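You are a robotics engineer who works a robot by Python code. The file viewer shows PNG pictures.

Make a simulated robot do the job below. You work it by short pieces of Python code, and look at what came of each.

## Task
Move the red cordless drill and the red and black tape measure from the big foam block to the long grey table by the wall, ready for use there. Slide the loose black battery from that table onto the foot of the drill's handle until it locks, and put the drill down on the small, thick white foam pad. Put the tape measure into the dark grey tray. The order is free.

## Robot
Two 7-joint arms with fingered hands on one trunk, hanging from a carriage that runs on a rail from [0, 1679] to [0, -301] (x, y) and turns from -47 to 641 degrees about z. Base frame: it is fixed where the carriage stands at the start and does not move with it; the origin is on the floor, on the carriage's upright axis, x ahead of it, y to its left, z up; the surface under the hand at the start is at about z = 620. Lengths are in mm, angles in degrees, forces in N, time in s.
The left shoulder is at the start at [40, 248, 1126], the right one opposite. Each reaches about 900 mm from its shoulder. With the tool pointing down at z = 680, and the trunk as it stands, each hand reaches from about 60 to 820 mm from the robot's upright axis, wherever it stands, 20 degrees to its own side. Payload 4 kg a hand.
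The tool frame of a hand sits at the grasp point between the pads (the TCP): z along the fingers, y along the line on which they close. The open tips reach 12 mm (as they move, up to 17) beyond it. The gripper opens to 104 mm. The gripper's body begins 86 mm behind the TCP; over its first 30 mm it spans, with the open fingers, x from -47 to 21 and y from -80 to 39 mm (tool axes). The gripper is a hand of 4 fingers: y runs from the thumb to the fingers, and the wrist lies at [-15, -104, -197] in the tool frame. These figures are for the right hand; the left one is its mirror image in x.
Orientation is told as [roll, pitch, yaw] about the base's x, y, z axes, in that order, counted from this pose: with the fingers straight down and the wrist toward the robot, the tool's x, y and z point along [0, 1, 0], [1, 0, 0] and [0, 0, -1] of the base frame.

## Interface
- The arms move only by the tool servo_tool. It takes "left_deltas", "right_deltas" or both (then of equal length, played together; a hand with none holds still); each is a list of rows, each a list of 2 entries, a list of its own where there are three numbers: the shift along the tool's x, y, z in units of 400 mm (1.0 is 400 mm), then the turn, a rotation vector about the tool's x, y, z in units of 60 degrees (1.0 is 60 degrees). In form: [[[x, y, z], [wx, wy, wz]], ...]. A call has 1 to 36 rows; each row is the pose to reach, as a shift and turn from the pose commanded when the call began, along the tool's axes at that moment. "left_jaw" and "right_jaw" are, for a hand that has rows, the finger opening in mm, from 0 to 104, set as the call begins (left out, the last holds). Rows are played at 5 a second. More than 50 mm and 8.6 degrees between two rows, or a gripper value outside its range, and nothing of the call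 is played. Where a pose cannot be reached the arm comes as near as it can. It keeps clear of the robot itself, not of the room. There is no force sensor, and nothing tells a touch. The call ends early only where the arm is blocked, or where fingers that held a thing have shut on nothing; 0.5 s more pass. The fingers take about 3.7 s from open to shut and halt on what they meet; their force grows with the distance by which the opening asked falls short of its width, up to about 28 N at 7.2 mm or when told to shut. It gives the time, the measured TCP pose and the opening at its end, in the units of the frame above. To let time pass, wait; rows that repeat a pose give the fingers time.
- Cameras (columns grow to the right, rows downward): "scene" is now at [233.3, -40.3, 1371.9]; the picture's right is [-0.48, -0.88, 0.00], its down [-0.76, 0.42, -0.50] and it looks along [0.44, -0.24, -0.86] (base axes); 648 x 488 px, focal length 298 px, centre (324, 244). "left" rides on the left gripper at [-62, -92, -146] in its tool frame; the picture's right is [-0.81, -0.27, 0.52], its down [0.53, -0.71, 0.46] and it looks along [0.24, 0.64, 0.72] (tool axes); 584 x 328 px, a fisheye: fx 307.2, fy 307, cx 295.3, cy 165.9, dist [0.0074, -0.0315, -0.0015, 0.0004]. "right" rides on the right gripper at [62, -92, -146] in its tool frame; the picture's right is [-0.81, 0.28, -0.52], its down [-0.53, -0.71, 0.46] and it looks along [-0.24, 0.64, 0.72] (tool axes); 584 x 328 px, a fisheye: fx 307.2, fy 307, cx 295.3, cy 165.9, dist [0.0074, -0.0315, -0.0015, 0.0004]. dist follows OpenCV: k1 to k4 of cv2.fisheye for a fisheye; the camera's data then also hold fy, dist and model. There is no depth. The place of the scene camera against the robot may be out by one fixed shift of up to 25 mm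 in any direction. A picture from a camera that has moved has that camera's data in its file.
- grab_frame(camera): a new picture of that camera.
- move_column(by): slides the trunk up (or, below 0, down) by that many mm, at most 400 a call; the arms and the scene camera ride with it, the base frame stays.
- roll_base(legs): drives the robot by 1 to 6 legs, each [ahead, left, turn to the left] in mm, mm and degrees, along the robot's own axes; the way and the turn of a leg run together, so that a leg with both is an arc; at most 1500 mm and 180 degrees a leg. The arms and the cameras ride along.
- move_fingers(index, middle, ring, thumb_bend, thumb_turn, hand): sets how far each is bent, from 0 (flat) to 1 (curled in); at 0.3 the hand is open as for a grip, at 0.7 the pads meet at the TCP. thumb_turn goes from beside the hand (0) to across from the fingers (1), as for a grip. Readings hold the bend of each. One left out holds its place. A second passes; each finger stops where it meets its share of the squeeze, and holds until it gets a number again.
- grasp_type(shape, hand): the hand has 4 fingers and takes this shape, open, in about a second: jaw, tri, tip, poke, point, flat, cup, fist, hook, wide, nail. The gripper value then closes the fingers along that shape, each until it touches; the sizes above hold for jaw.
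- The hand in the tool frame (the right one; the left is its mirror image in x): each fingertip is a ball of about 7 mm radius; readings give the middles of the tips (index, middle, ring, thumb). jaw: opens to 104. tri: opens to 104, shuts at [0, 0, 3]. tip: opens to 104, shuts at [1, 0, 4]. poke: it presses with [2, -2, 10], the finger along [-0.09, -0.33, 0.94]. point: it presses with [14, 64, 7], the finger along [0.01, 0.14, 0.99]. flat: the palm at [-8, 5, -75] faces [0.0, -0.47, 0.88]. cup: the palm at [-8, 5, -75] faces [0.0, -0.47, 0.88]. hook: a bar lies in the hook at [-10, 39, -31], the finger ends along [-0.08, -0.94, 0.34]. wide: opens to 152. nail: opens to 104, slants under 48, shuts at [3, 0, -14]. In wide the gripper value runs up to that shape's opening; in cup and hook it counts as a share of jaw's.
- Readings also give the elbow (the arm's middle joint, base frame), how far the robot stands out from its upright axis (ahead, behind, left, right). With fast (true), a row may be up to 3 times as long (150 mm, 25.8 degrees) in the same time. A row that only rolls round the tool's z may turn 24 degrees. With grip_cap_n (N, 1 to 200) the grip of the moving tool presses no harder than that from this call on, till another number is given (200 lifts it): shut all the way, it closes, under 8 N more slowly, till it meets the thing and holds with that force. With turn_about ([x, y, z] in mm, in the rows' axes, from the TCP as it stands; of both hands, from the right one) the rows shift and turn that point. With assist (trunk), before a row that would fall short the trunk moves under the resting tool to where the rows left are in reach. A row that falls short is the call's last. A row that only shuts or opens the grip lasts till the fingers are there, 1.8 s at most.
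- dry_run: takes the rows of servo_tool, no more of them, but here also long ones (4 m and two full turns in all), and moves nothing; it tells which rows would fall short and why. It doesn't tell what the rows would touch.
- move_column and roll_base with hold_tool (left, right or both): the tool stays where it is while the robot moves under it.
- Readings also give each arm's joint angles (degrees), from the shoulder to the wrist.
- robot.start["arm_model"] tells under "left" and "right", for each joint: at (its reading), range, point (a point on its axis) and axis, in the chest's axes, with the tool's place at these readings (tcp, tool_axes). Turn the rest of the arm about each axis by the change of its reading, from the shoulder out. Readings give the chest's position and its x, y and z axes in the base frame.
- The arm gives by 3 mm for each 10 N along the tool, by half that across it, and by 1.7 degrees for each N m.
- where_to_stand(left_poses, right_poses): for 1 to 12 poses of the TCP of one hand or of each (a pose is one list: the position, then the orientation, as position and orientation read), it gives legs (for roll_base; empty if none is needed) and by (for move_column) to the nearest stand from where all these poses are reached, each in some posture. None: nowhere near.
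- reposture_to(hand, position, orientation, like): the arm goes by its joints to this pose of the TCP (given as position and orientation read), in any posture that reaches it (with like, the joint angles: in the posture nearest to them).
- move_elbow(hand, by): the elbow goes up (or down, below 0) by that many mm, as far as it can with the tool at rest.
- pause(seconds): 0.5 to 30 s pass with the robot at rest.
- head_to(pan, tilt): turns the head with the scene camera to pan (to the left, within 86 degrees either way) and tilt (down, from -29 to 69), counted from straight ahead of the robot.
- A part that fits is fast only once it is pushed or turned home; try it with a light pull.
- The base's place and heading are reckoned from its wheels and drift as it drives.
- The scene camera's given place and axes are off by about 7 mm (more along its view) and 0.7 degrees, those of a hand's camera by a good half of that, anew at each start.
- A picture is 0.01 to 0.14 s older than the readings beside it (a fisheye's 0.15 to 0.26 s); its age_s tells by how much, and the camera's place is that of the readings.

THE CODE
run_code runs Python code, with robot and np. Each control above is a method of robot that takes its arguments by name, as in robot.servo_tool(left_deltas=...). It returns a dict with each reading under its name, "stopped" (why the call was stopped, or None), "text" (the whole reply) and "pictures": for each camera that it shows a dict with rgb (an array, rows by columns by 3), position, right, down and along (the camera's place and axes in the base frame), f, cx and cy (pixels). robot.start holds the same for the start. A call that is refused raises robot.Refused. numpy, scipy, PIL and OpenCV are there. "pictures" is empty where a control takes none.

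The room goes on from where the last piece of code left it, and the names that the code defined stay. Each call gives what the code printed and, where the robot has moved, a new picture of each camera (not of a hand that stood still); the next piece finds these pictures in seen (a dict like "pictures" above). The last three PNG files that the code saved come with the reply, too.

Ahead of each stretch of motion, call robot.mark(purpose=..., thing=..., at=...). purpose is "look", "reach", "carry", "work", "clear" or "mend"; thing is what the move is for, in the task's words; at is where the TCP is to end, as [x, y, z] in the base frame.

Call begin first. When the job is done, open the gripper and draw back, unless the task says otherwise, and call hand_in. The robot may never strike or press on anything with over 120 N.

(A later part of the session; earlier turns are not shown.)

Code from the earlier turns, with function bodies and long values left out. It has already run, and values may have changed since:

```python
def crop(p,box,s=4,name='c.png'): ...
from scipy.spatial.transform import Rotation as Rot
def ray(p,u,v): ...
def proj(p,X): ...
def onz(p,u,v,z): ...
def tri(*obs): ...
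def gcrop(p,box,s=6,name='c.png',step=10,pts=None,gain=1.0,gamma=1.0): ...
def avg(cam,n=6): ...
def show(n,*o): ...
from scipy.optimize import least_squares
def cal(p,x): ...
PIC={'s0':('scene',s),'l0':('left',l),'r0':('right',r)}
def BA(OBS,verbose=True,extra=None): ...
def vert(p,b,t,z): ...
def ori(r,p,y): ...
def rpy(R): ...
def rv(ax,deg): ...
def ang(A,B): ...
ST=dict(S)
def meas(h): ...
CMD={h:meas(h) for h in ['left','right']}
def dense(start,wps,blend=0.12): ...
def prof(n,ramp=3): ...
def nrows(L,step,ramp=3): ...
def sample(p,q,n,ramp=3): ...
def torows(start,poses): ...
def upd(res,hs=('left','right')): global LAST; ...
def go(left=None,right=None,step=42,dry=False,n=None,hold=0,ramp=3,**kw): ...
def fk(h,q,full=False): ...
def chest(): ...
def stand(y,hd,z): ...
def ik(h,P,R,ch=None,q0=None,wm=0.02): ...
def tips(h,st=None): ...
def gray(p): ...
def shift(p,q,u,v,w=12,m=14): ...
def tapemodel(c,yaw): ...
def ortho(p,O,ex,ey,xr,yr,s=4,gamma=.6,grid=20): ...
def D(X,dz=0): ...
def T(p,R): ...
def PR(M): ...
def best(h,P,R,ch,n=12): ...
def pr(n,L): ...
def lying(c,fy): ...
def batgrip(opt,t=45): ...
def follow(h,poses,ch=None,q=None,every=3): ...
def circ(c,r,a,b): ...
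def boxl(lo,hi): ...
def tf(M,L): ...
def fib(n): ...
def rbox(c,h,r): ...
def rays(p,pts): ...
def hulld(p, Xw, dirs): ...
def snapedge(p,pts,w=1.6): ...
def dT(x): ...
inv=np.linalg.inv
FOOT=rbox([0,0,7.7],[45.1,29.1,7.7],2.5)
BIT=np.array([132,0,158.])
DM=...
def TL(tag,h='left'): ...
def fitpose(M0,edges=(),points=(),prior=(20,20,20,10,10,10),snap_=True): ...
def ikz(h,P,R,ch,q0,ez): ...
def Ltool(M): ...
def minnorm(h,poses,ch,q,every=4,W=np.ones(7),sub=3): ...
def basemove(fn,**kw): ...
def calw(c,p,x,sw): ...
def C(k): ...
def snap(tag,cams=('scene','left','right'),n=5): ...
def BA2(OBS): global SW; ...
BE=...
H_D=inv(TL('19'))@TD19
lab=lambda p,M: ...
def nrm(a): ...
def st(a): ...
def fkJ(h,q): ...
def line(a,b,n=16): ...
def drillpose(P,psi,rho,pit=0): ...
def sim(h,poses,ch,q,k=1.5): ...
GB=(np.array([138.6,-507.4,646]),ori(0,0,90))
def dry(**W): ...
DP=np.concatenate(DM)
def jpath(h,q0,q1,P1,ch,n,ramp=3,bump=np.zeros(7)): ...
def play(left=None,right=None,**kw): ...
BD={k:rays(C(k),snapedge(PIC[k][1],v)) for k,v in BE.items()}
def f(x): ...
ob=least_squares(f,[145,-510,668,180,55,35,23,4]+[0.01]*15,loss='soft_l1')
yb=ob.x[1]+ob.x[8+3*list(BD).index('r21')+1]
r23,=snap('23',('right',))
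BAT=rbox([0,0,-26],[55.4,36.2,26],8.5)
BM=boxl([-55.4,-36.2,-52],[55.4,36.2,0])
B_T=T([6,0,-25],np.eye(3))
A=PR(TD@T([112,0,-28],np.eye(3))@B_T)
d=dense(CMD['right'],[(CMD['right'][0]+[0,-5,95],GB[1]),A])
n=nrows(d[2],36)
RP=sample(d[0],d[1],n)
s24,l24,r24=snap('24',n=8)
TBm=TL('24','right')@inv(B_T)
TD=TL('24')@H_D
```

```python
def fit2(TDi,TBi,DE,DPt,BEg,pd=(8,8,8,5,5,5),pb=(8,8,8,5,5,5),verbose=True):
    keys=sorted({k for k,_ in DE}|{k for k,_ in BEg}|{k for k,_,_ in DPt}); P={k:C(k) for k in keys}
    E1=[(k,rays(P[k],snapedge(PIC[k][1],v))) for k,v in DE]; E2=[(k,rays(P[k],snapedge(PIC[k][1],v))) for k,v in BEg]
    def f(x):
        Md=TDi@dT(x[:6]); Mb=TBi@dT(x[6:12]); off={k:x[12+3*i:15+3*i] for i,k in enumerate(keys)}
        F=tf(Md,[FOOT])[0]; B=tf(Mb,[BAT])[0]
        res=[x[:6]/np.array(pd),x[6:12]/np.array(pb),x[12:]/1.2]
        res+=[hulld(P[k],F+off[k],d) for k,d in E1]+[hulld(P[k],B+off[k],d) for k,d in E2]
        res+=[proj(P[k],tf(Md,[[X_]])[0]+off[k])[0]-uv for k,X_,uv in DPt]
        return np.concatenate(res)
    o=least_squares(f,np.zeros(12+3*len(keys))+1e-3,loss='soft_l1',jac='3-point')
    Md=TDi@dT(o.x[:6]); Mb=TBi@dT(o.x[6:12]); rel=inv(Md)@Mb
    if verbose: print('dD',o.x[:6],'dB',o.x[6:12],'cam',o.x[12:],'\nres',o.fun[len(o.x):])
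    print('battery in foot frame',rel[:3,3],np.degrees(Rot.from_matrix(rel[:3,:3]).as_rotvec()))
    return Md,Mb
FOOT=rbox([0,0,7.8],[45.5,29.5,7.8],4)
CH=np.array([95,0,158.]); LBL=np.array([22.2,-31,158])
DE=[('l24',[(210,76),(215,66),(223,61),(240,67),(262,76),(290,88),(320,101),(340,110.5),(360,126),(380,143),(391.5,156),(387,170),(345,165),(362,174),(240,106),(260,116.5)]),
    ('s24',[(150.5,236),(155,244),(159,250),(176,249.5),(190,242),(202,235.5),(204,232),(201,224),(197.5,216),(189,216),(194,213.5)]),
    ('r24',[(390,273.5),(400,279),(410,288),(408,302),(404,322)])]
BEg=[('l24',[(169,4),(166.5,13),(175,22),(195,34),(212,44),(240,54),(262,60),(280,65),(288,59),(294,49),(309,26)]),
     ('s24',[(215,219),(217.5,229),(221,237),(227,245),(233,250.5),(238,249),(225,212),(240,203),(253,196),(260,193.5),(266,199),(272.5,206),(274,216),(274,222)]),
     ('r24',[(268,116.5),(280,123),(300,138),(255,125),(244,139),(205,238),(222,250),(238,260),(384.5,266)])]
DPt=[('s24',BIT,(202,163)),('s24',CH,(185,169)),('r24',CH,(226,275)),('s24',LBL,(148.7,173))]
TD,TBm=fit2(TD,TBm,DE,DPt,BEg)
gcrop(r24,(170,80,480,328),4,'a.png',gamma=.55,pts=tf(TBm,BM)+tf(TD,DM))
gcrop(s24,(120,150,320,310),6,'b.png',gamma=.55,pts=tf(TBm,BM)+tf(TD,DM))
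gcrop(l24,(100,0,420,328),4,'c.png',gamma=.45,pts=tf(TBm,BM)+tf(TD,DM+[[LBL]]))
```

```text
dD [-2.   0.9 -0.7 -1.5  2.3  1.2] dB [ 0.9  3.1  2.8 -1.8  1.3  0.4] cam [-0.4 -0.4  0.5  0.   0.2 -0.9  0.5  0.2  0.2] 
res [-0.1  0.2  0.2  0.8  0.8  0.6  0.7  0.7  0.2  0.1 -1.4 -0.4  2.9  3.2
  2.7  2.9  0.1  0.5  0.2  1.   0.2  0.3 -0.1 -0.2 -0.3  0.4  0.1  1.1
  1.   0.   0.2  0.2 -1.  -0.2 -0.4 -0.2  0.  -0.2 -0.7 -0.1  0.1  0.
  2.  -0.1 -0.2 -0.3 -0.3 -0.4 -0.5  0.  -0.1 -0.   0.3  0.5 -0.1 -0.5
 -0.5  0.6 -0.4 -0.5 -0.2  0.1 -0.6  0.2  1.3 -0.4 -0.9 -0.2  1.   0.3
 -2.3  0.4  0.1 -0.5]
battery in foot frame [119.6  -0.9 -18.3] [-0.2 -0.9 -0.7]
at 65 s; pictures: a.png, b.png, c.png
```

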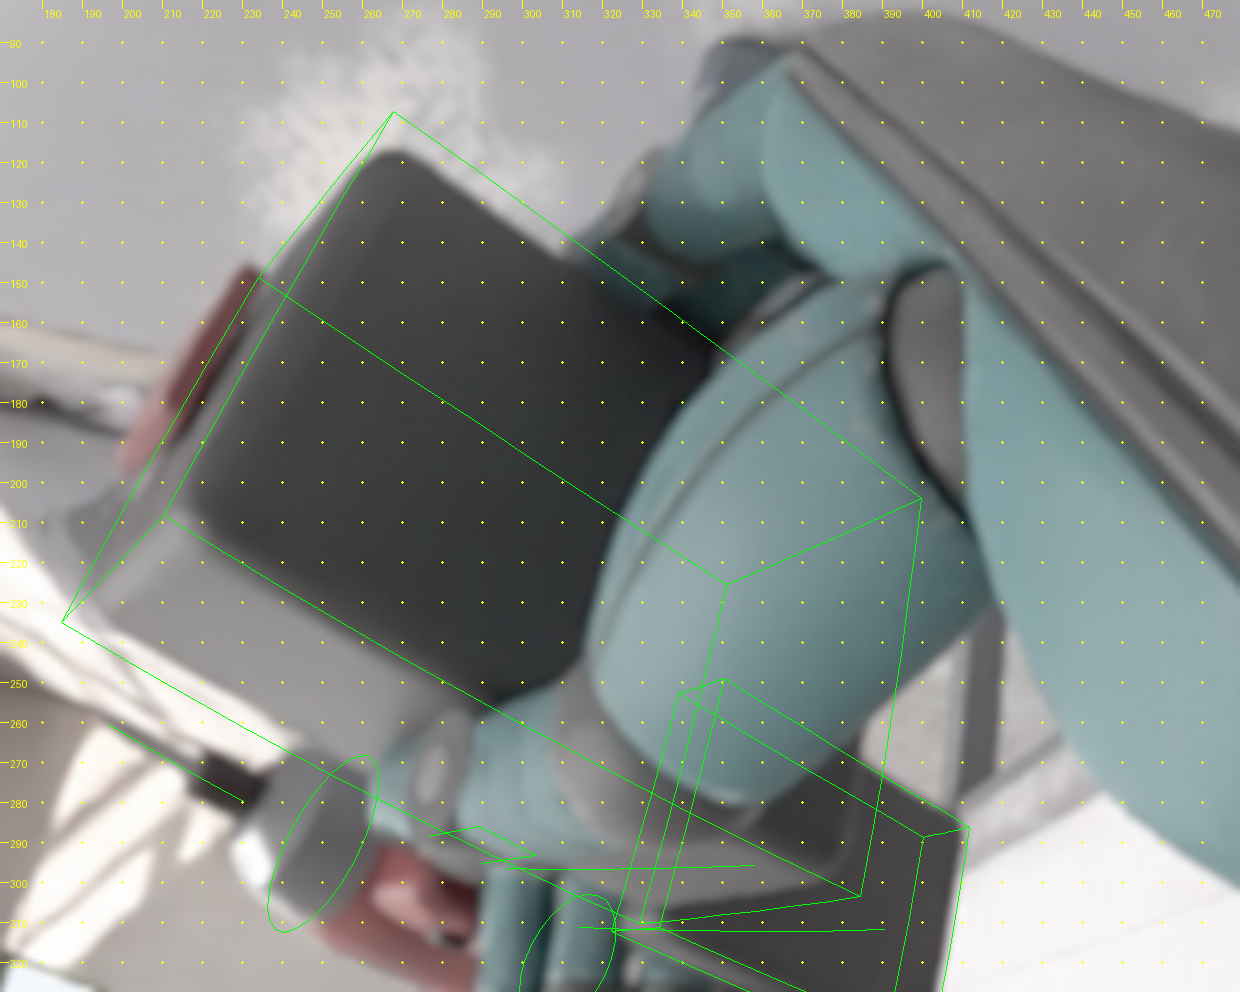

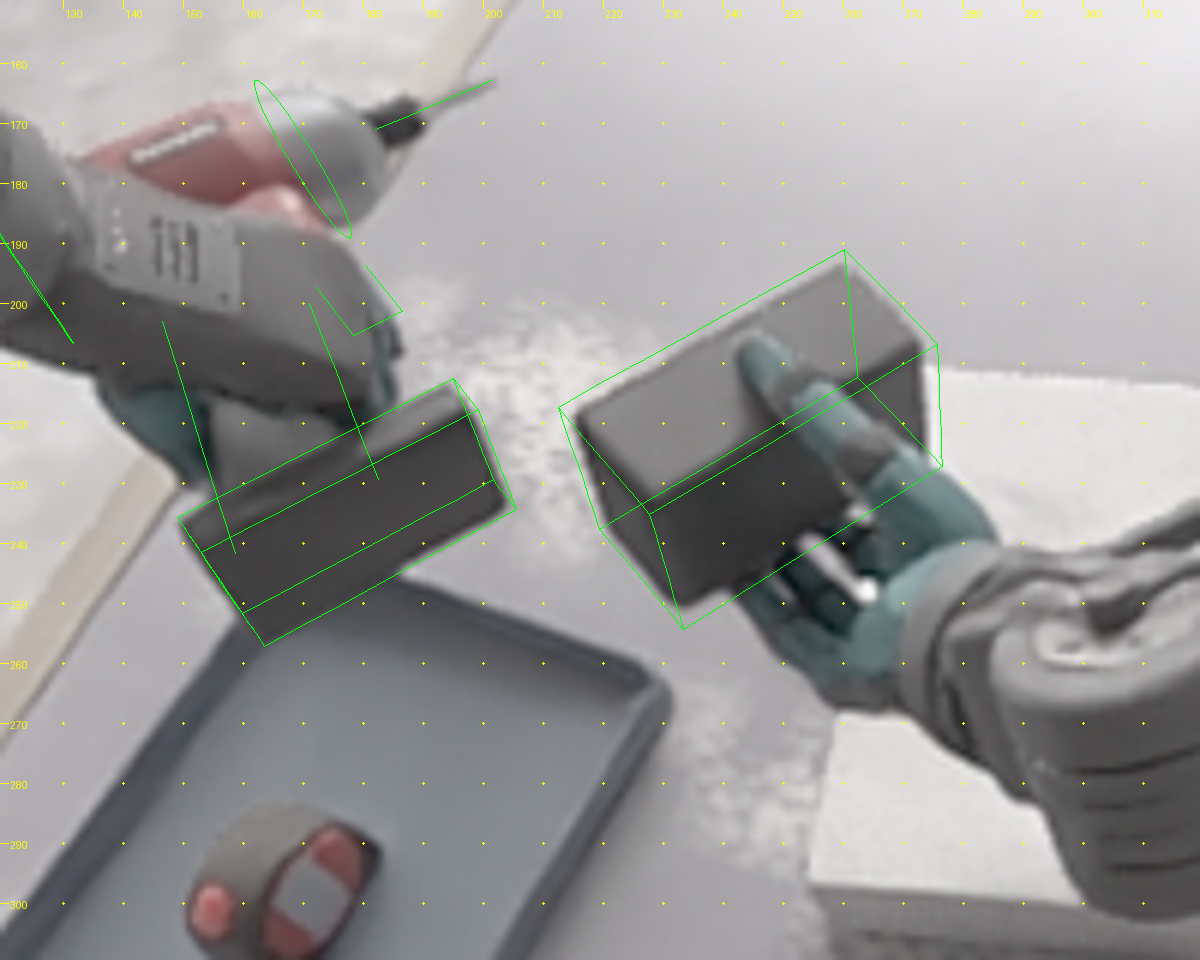

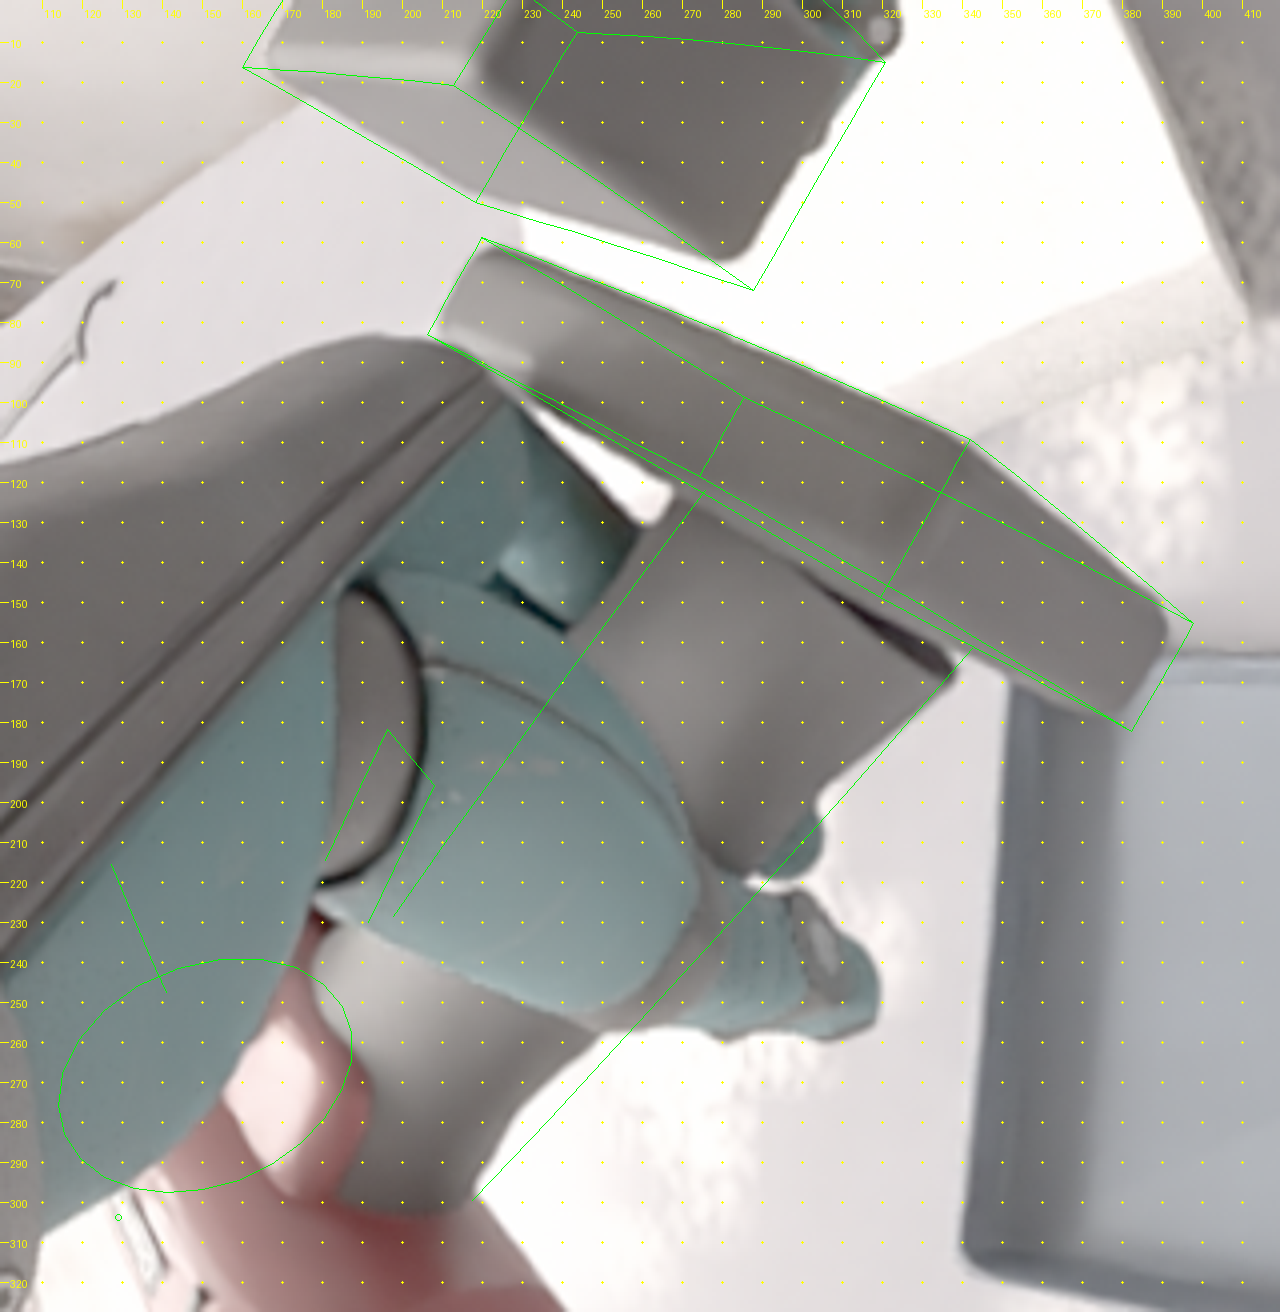

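```python
B_C=inv(TBm)@T(*CMD['right']); H_D=inv(TL('24'))@TD; B_T=inv(TBm)@TL('24','right')
FOOT=rbox([0,0,8.2],[45.5,29.5,8.4],4)
def bat(f,l=0,u=0,r=(0,0,0)): return PR(TD@dT(np.array([f,l,u,*r],float))@B_C)
robot.mark(purpose='work',thing='loose black battery',at=bat(0)[0].round().tolist())
go(right=[bat(100,0,-3),bat(65,0,-1.5)],step=12)
def look(tag,ref='24'):
    s_,l_,r_=snap(tag,n=6); print(ST['left_fingertips'],ST['right_fingertips'])
    Mb=TL(tag,'right')@inv(B_T); Md=TL(tag)@H_D; rel=inv(Md)@Mb
    print('by arms',rel[:3,3],np.degrees(Rot.from_matrix(rel[:3,:3]).as_rotvec()),'errR',TD[:3,:3].T@(meas('right')[0]-CMD['right'][0]),'errL',TD[:3,:3].T@(meas('left')[0]-CMD['left'][0]))
    print('drill px',shift(C('l'+ref),l_,185,280,18,20),shift(C('s'+ref),s_,170,172,10,10),'bat px',shift(C('r'+ref),r_,228,205,16,16))
    gcrop(r_,(170,80,480,328),3,'a.png',gamma=.55,pts=tf(Mb,BM)+tf(Md,DM))
    gcrop(s_,(110,150,290,310),6,'b.png',gamma=.55,pts=tf(Mb,BM)+tf(Md,DM))
    gcrop(l_,(160,0,480,230),4,'c.png',gamma=.45,pts=tf(Mb,BM)+tf(Md,DM))
look('25')
```

```text
t 66.6 stopped None chest [-0.1, -295.4, 1129.1] [-1.4, -294.8, -45.6]
right [417.5, -728.9, 871.3] [-126.4, 82.4, 21.9] open 65.4 bend [0.36, 0.42, 0.42, 0.5, 1.0] q [66.7, 30.5, -91.6, 108.3, 9.8, -62.5, -93.4] elbow [-57.5, -786.0, 1010.3] err [-0.2 -1.9  0.2] 0.46
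[[-5.6, 3.8, -4.1], [9.4, -4.5, -6.6], [27.8, 5.7, -5.2], [0.4, -16.5, 6.4]] [[6.9, 48.2, 5.8], [-10.5, 43.4, 4.1], [-28.1, 44.0, -0.4], [0.2, -38.6, 2.0]]
by arms [66.   0.4 -2.3] [-0.3  0.3 -0.1] errR [ 1.7 -0.3  0.9] errL [-2.6  0.6 -1.2]
drill px [-0.0, 0.1, 1.0] [0.1, 0.0, 1.0] bat px [-0.8, 3.1, 1.0]
at 67 s; pictures: scene, right, a.png, b.png, c.png
```

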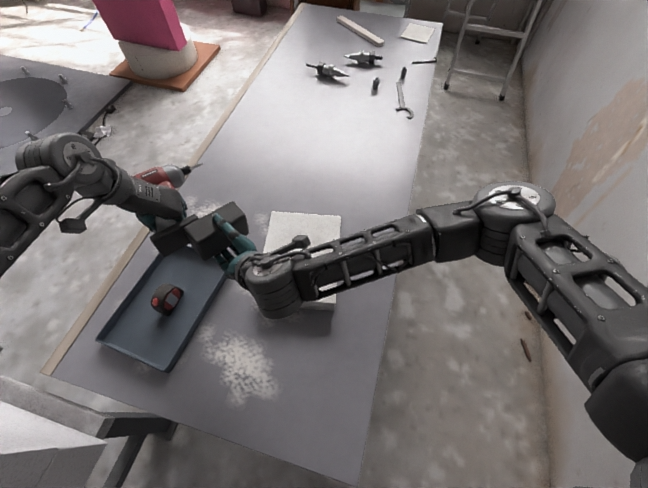

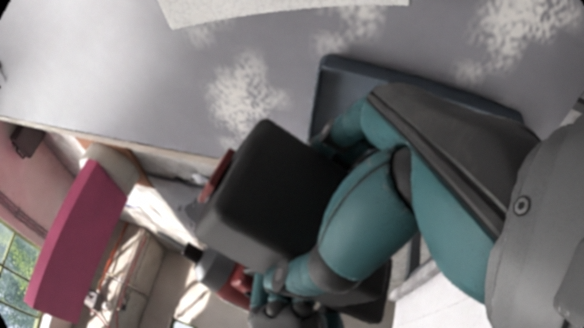

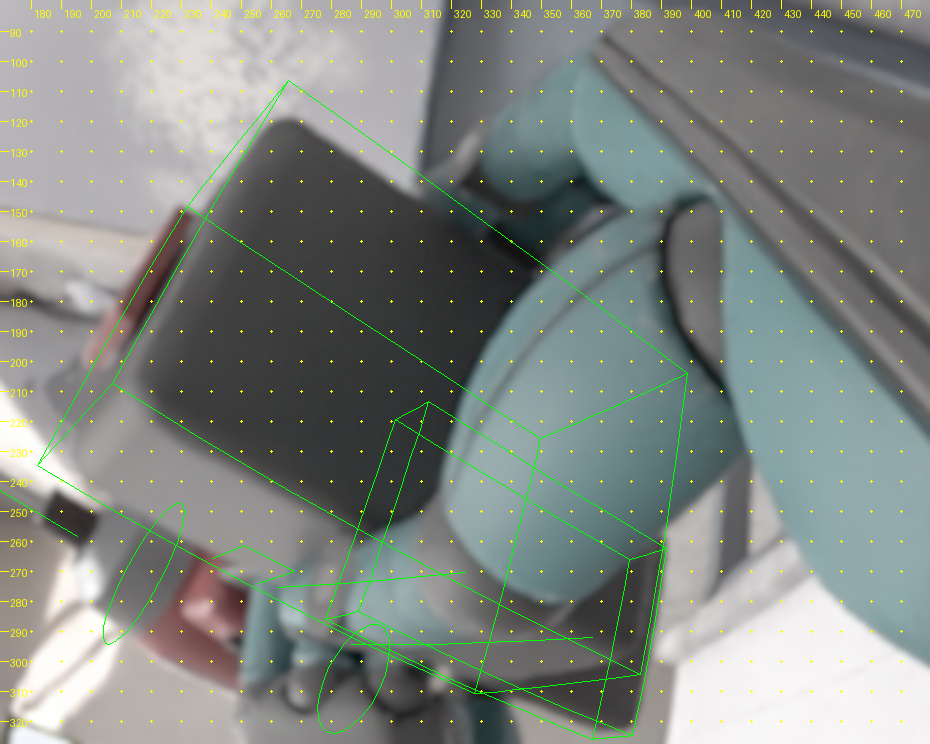

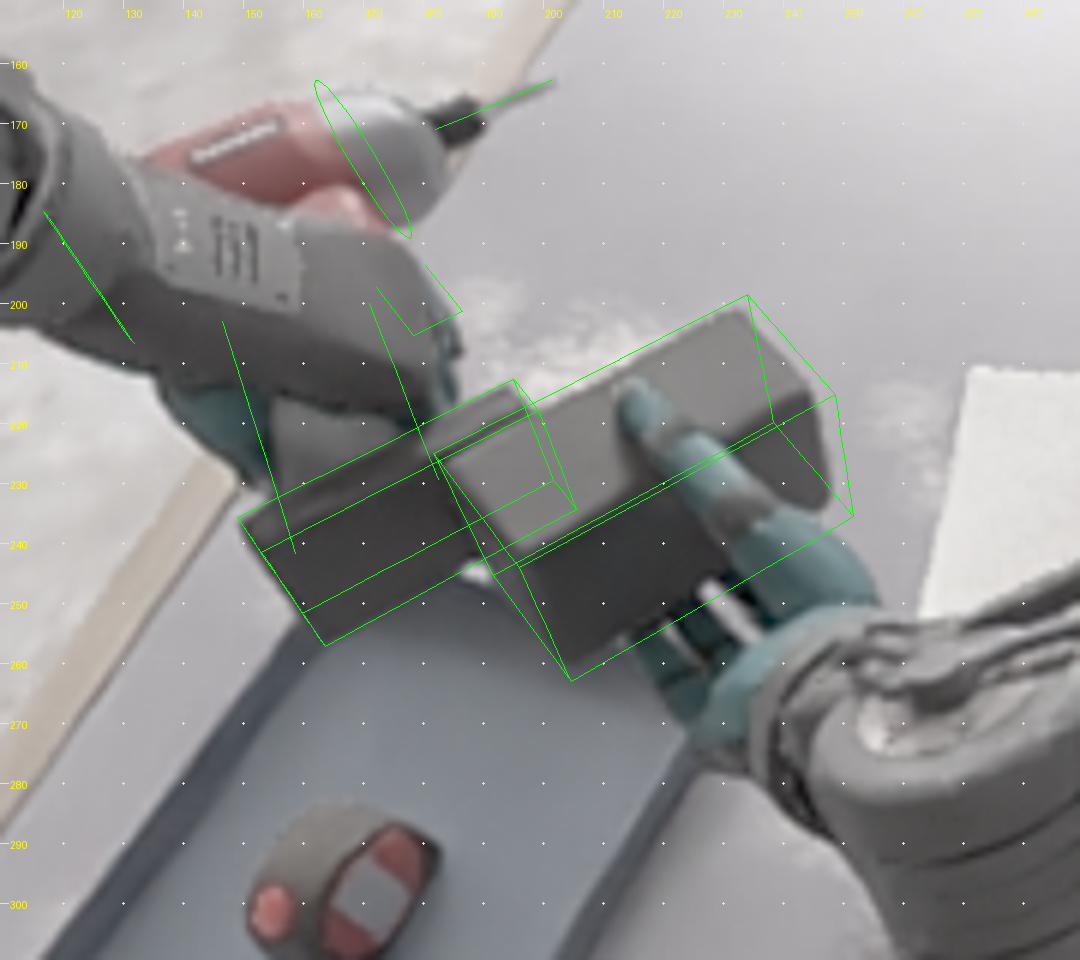

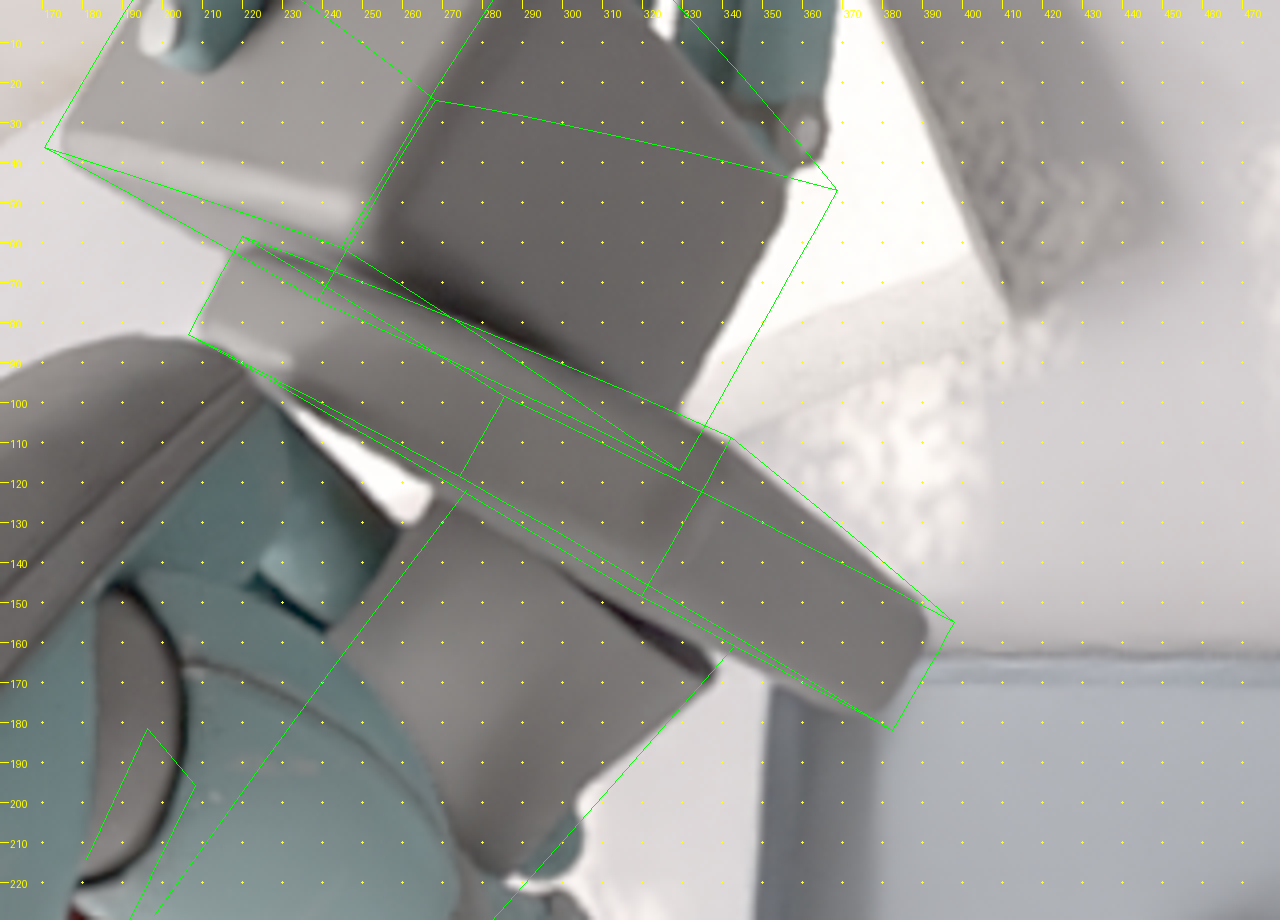

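```python
go(right=[bat(50,1,-0.3),bat(14,1,-0.3)],step=7)
look('26')
```

```text
t 68.9 stopped None chest [-0.1, -295.5, 1129.1] [-1.4, -294.8, -45.6]
right [446.8, -685.6, 876.2] [-125.8, 82.5, 22.6] open 66.3 bend [0.35, 0.42, 0.42, 0.5, 1.0] q [66.5, 22.5, -91.3, 105.0, 9.8, -67.3, -92.8] elbow [-15.7, -769.9, 1003.5] err [ 0.9 -0.8  0.1] 0.48
[[-5.6, 3.8, -4.1], [9.4, -4.5, -6.6], [27.8, 5.7, -5.2], [0.4, -16.5, 6.4]] [[6.3, 49.2, 5.1], [-10.5, 43.4, 4.1], [-27.7, 43.7, 0.6], [0.2, -38.6, 2.0]]
by arms [13.8  1.8 -1.2] [-0.5  0.2  0.1] errR [ 0.2 -0.1  1.2] errL [-2.7  0.6 -0.8]
drill px [-0.2, 0.3, 1.0] [-0.3, -0.1, 0.99] bat px [0.1, 2.4, 0.99]
at 69 s; pictures: scene, right, a.png, b.png, c.png
```

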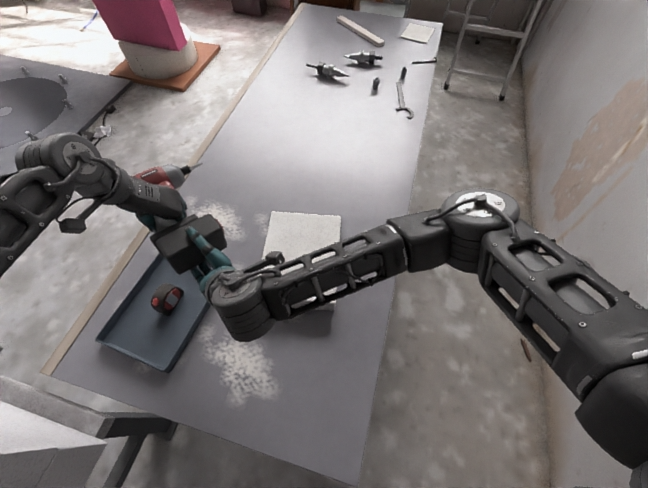

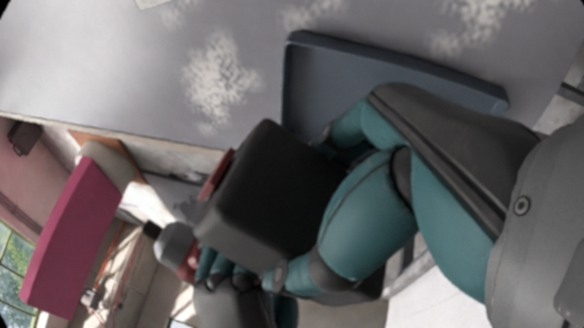

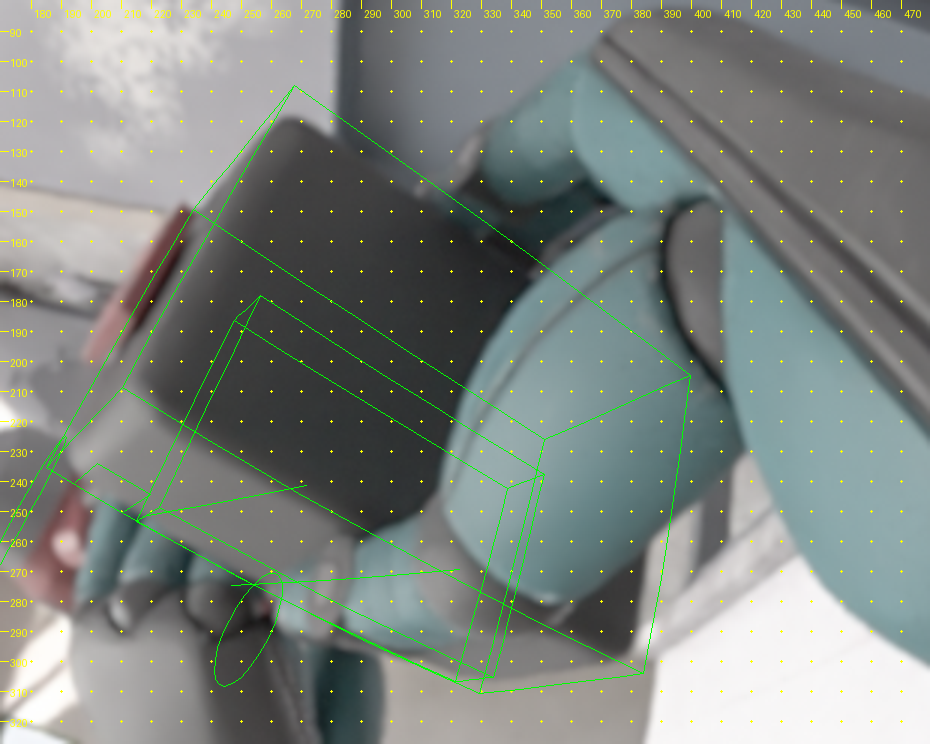

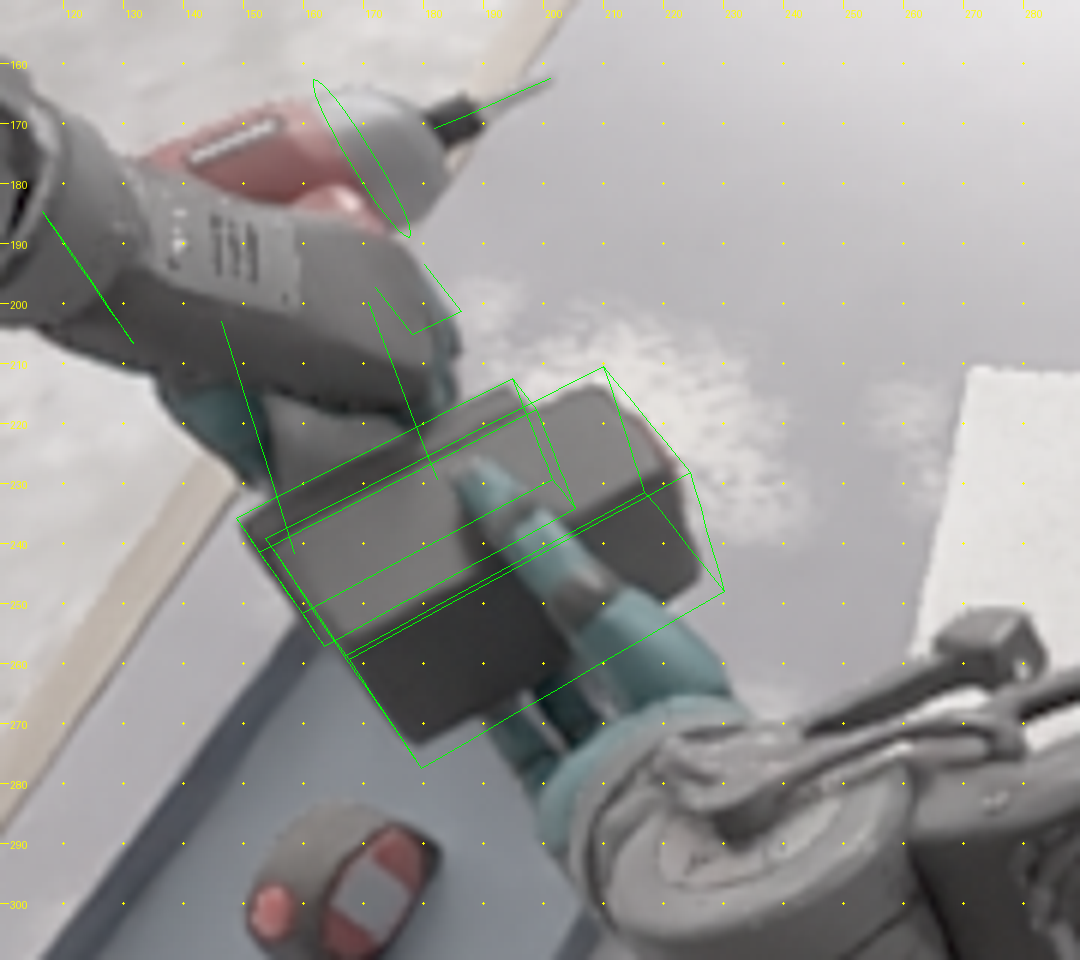

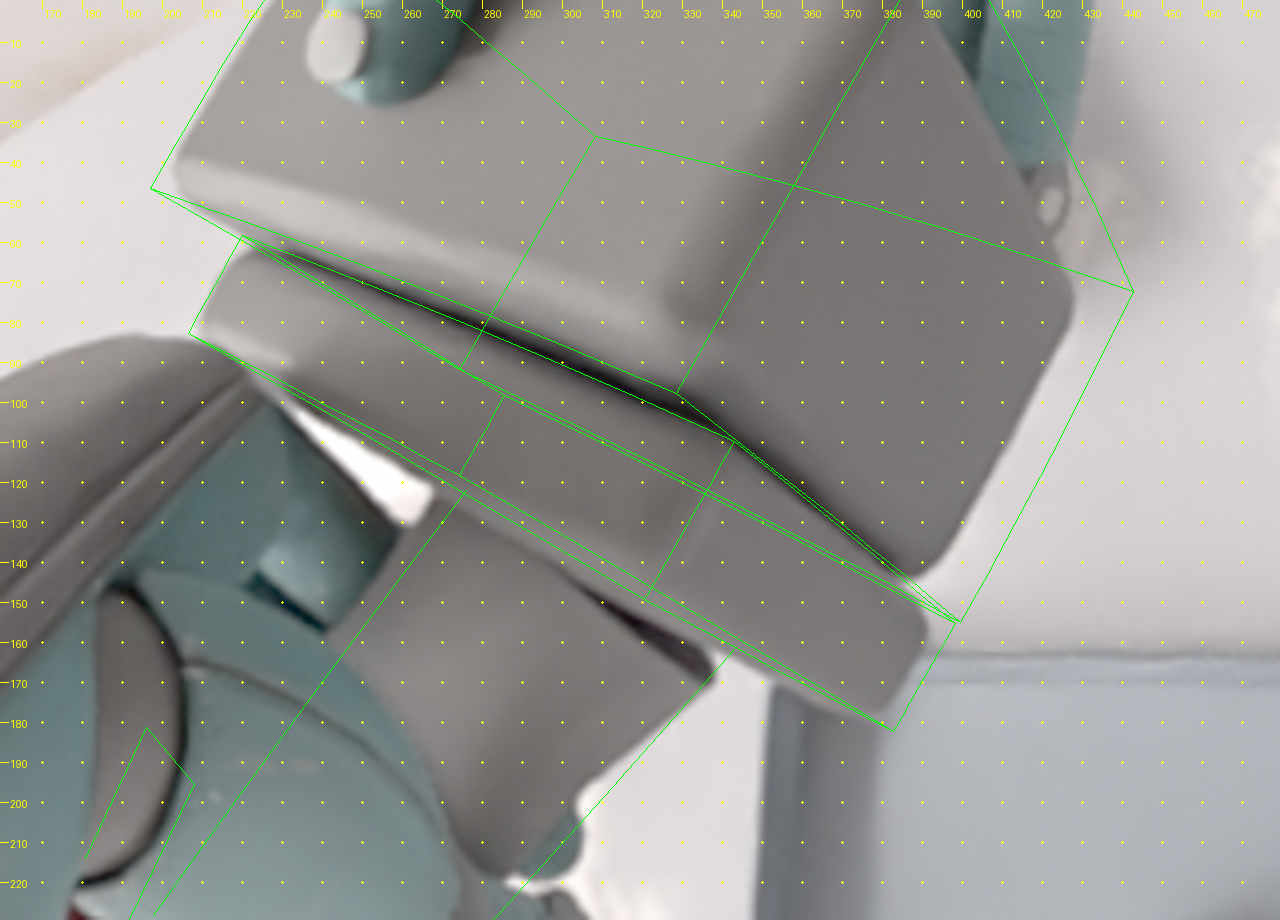

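```python
go(right=[bat(-5,1.5,0)],step=4)
look('27')
```

```text
t 70.7 stopped None chest [-0.1, -295.5, 1129.1] [-1.4, -294.8, -45.6]
right [456.2, -672.9, 877.7] [-127.1, 82.6, 21.3] open 66.3 bend [0.35, 0.43, 0.43, 0.5, 0.99] q [66.5, 19.7, -91.3, 103.5, 9.6, -68.7, -92.7] elbow [-3.9, -762.0, 1000.4] err [-0.2 -3.9 -0.1] 0.42
[[-5.6, 3.8, -4.1], [9.4, -4.5, -6.6], [28.0, 7.4, -5.7], [1.0, -16.5, 6.1]] [[6.3, 49.2, 5.1], [-10.5, 43.4, 4.1], [-27.7, 43.7, 0.6], [1.2, -39.1, 2.6]]
by arms [-1.1  2.3  0. ] [-0.7 -0.1 -0.2] errR [ 3.4 -0.2  2. ] errL [-3.5  0.  -0.7]
drill px [-1.5, -0.8, 1.0] [0.5, -0.0, 0.99] bat px [-0.4, 0.2, 0.99]
at 71 s; pictures: scene, right, a.png, b.png, c.png
```

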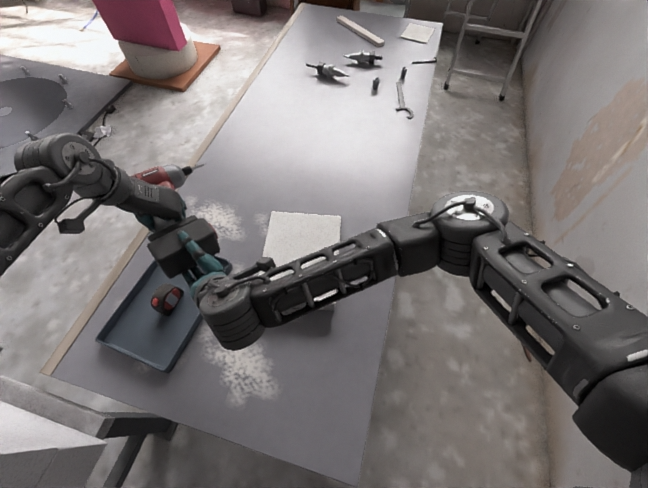

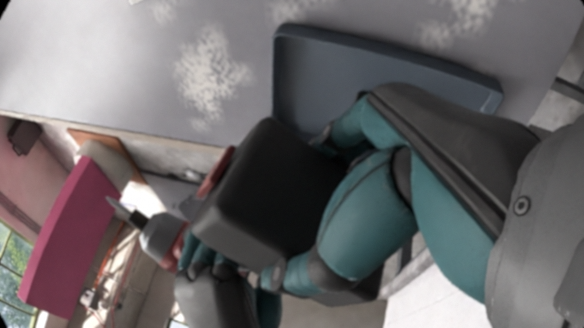

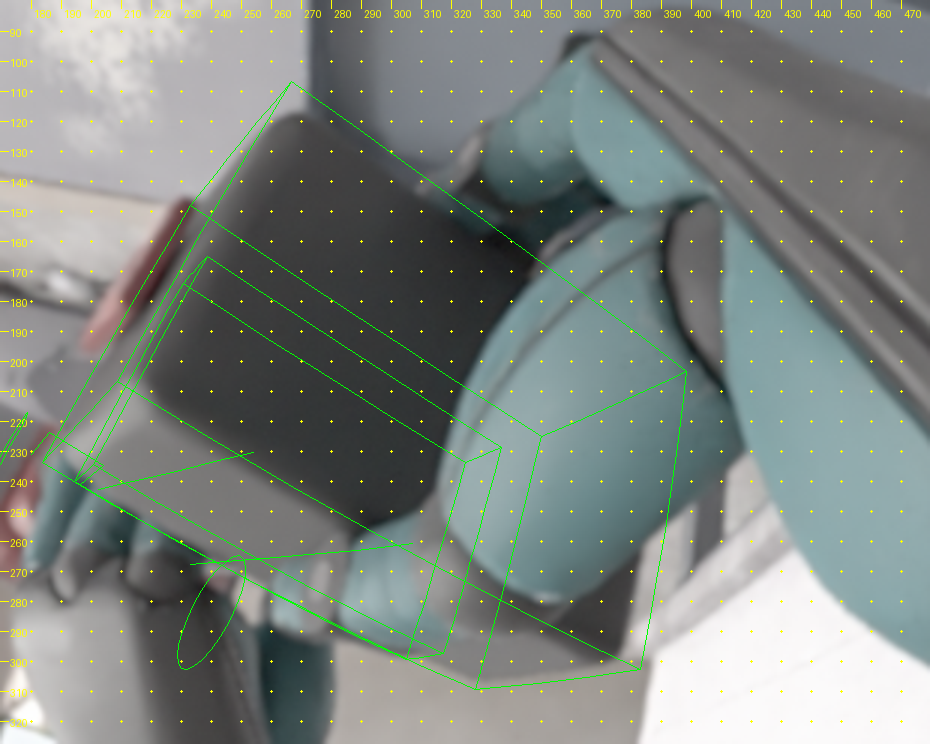

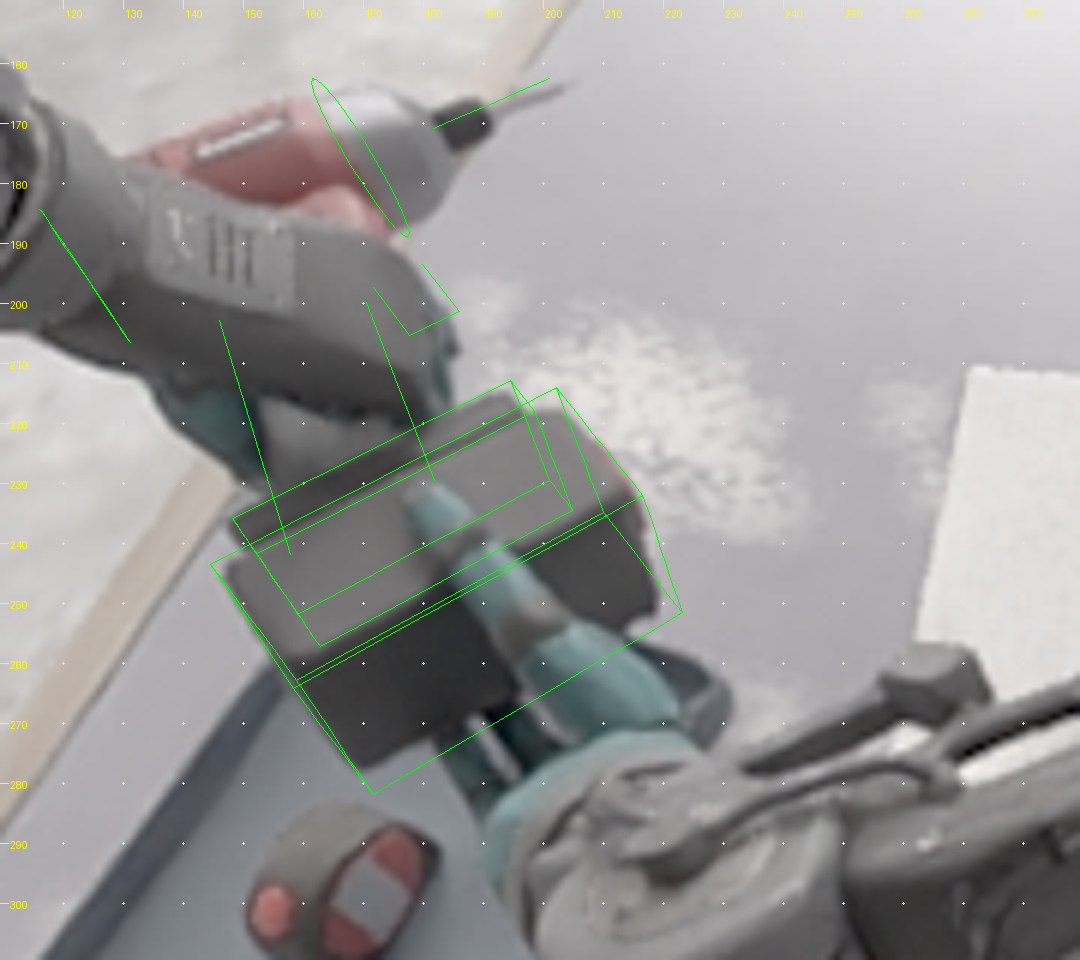

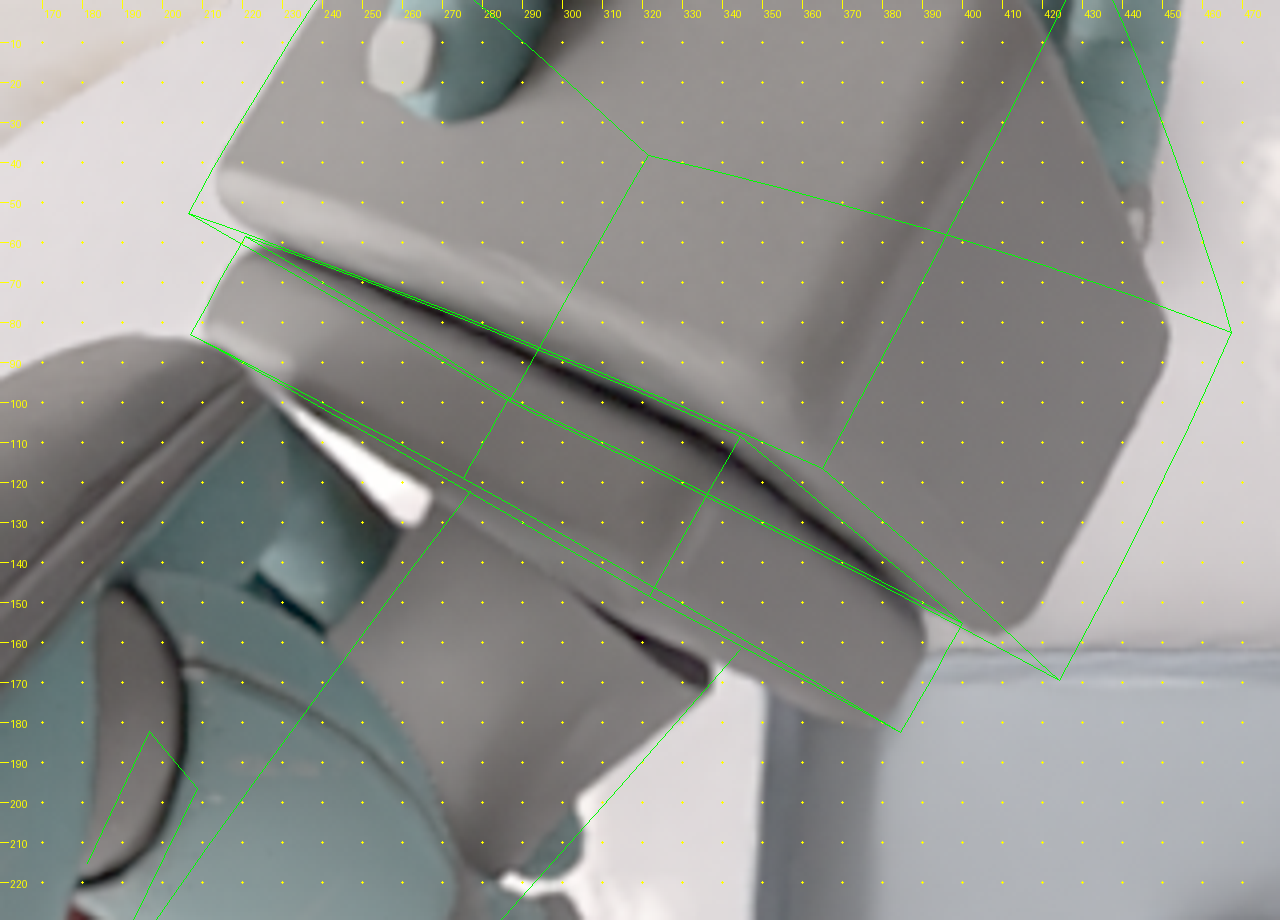

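```python
def relpx(a,b):
    A,B=C('l'+a),C('l'+b)
    print('bat rear',shift(A,B,412,148,12,16),'bat front',shift(A,B,216,42,10,12),'foot rear',shift(A,B,378,172,8,12),'foot front',shift(A,B,214,72,7,10))
relpx('27','26')
go(right=[bat(-10,1.5,0)],step=3)
look('28'); relpx('27','28')
```

```text
bat rear [-16.0, -16.0, 0.6] bat front [-10.6, -2.1, 0.98] foot rear [2.0, -6.1, 0.98] foot front [-0.8, 0.3, 0.99]
t 71.6 stopped None chest [-0.2, -295.5, 1129.1] [-1.4, -294.8, -45.6]
right [457.8, -669.9, 878.9] [-127.5, 82.5, 20.6] open 64.5 bend [0.37, 0.42, 0.42, 0.52, 0.99] q [66.4, 19.0, -91.2, 103.1, 9.5, -69.1, -92.5] elbow [0.4, -757.8, 1004.4] err [-1.2 -5.1  0.6] 0.58
[[-5.6, 3.8, -4.1], [9.4, -4.5, -6.6], [28.0, 7.4, -5.7], [1.9, -16.0, 6.0]] [[6.1, 48.6, 6.3], [-10.0, 43.2, 3.7], [-26.9, 43.6, 0.5], [2.1, -38.1, 2.7]]
by arms [-4.   0.4 -0.5] [-0.6 -0.2  0.1] errR [ 4.9 -1.   1.8] errL [-3.4  1.  -0.3]
drill px [-2.5, -3.0, 0.99] [1.6, 0.6, 0.97] bat px [-0.5, -2.9, 0.99]
bat rear [1.3, 3.3, 0.96] bat front [1.4, 0.1, 0.98] foot rear [1.9, 0.8, 0.98] foot front [1.1, 0.2, 1.0]
at 72 s; pictures: scene, a.png, b.png, c.png
```

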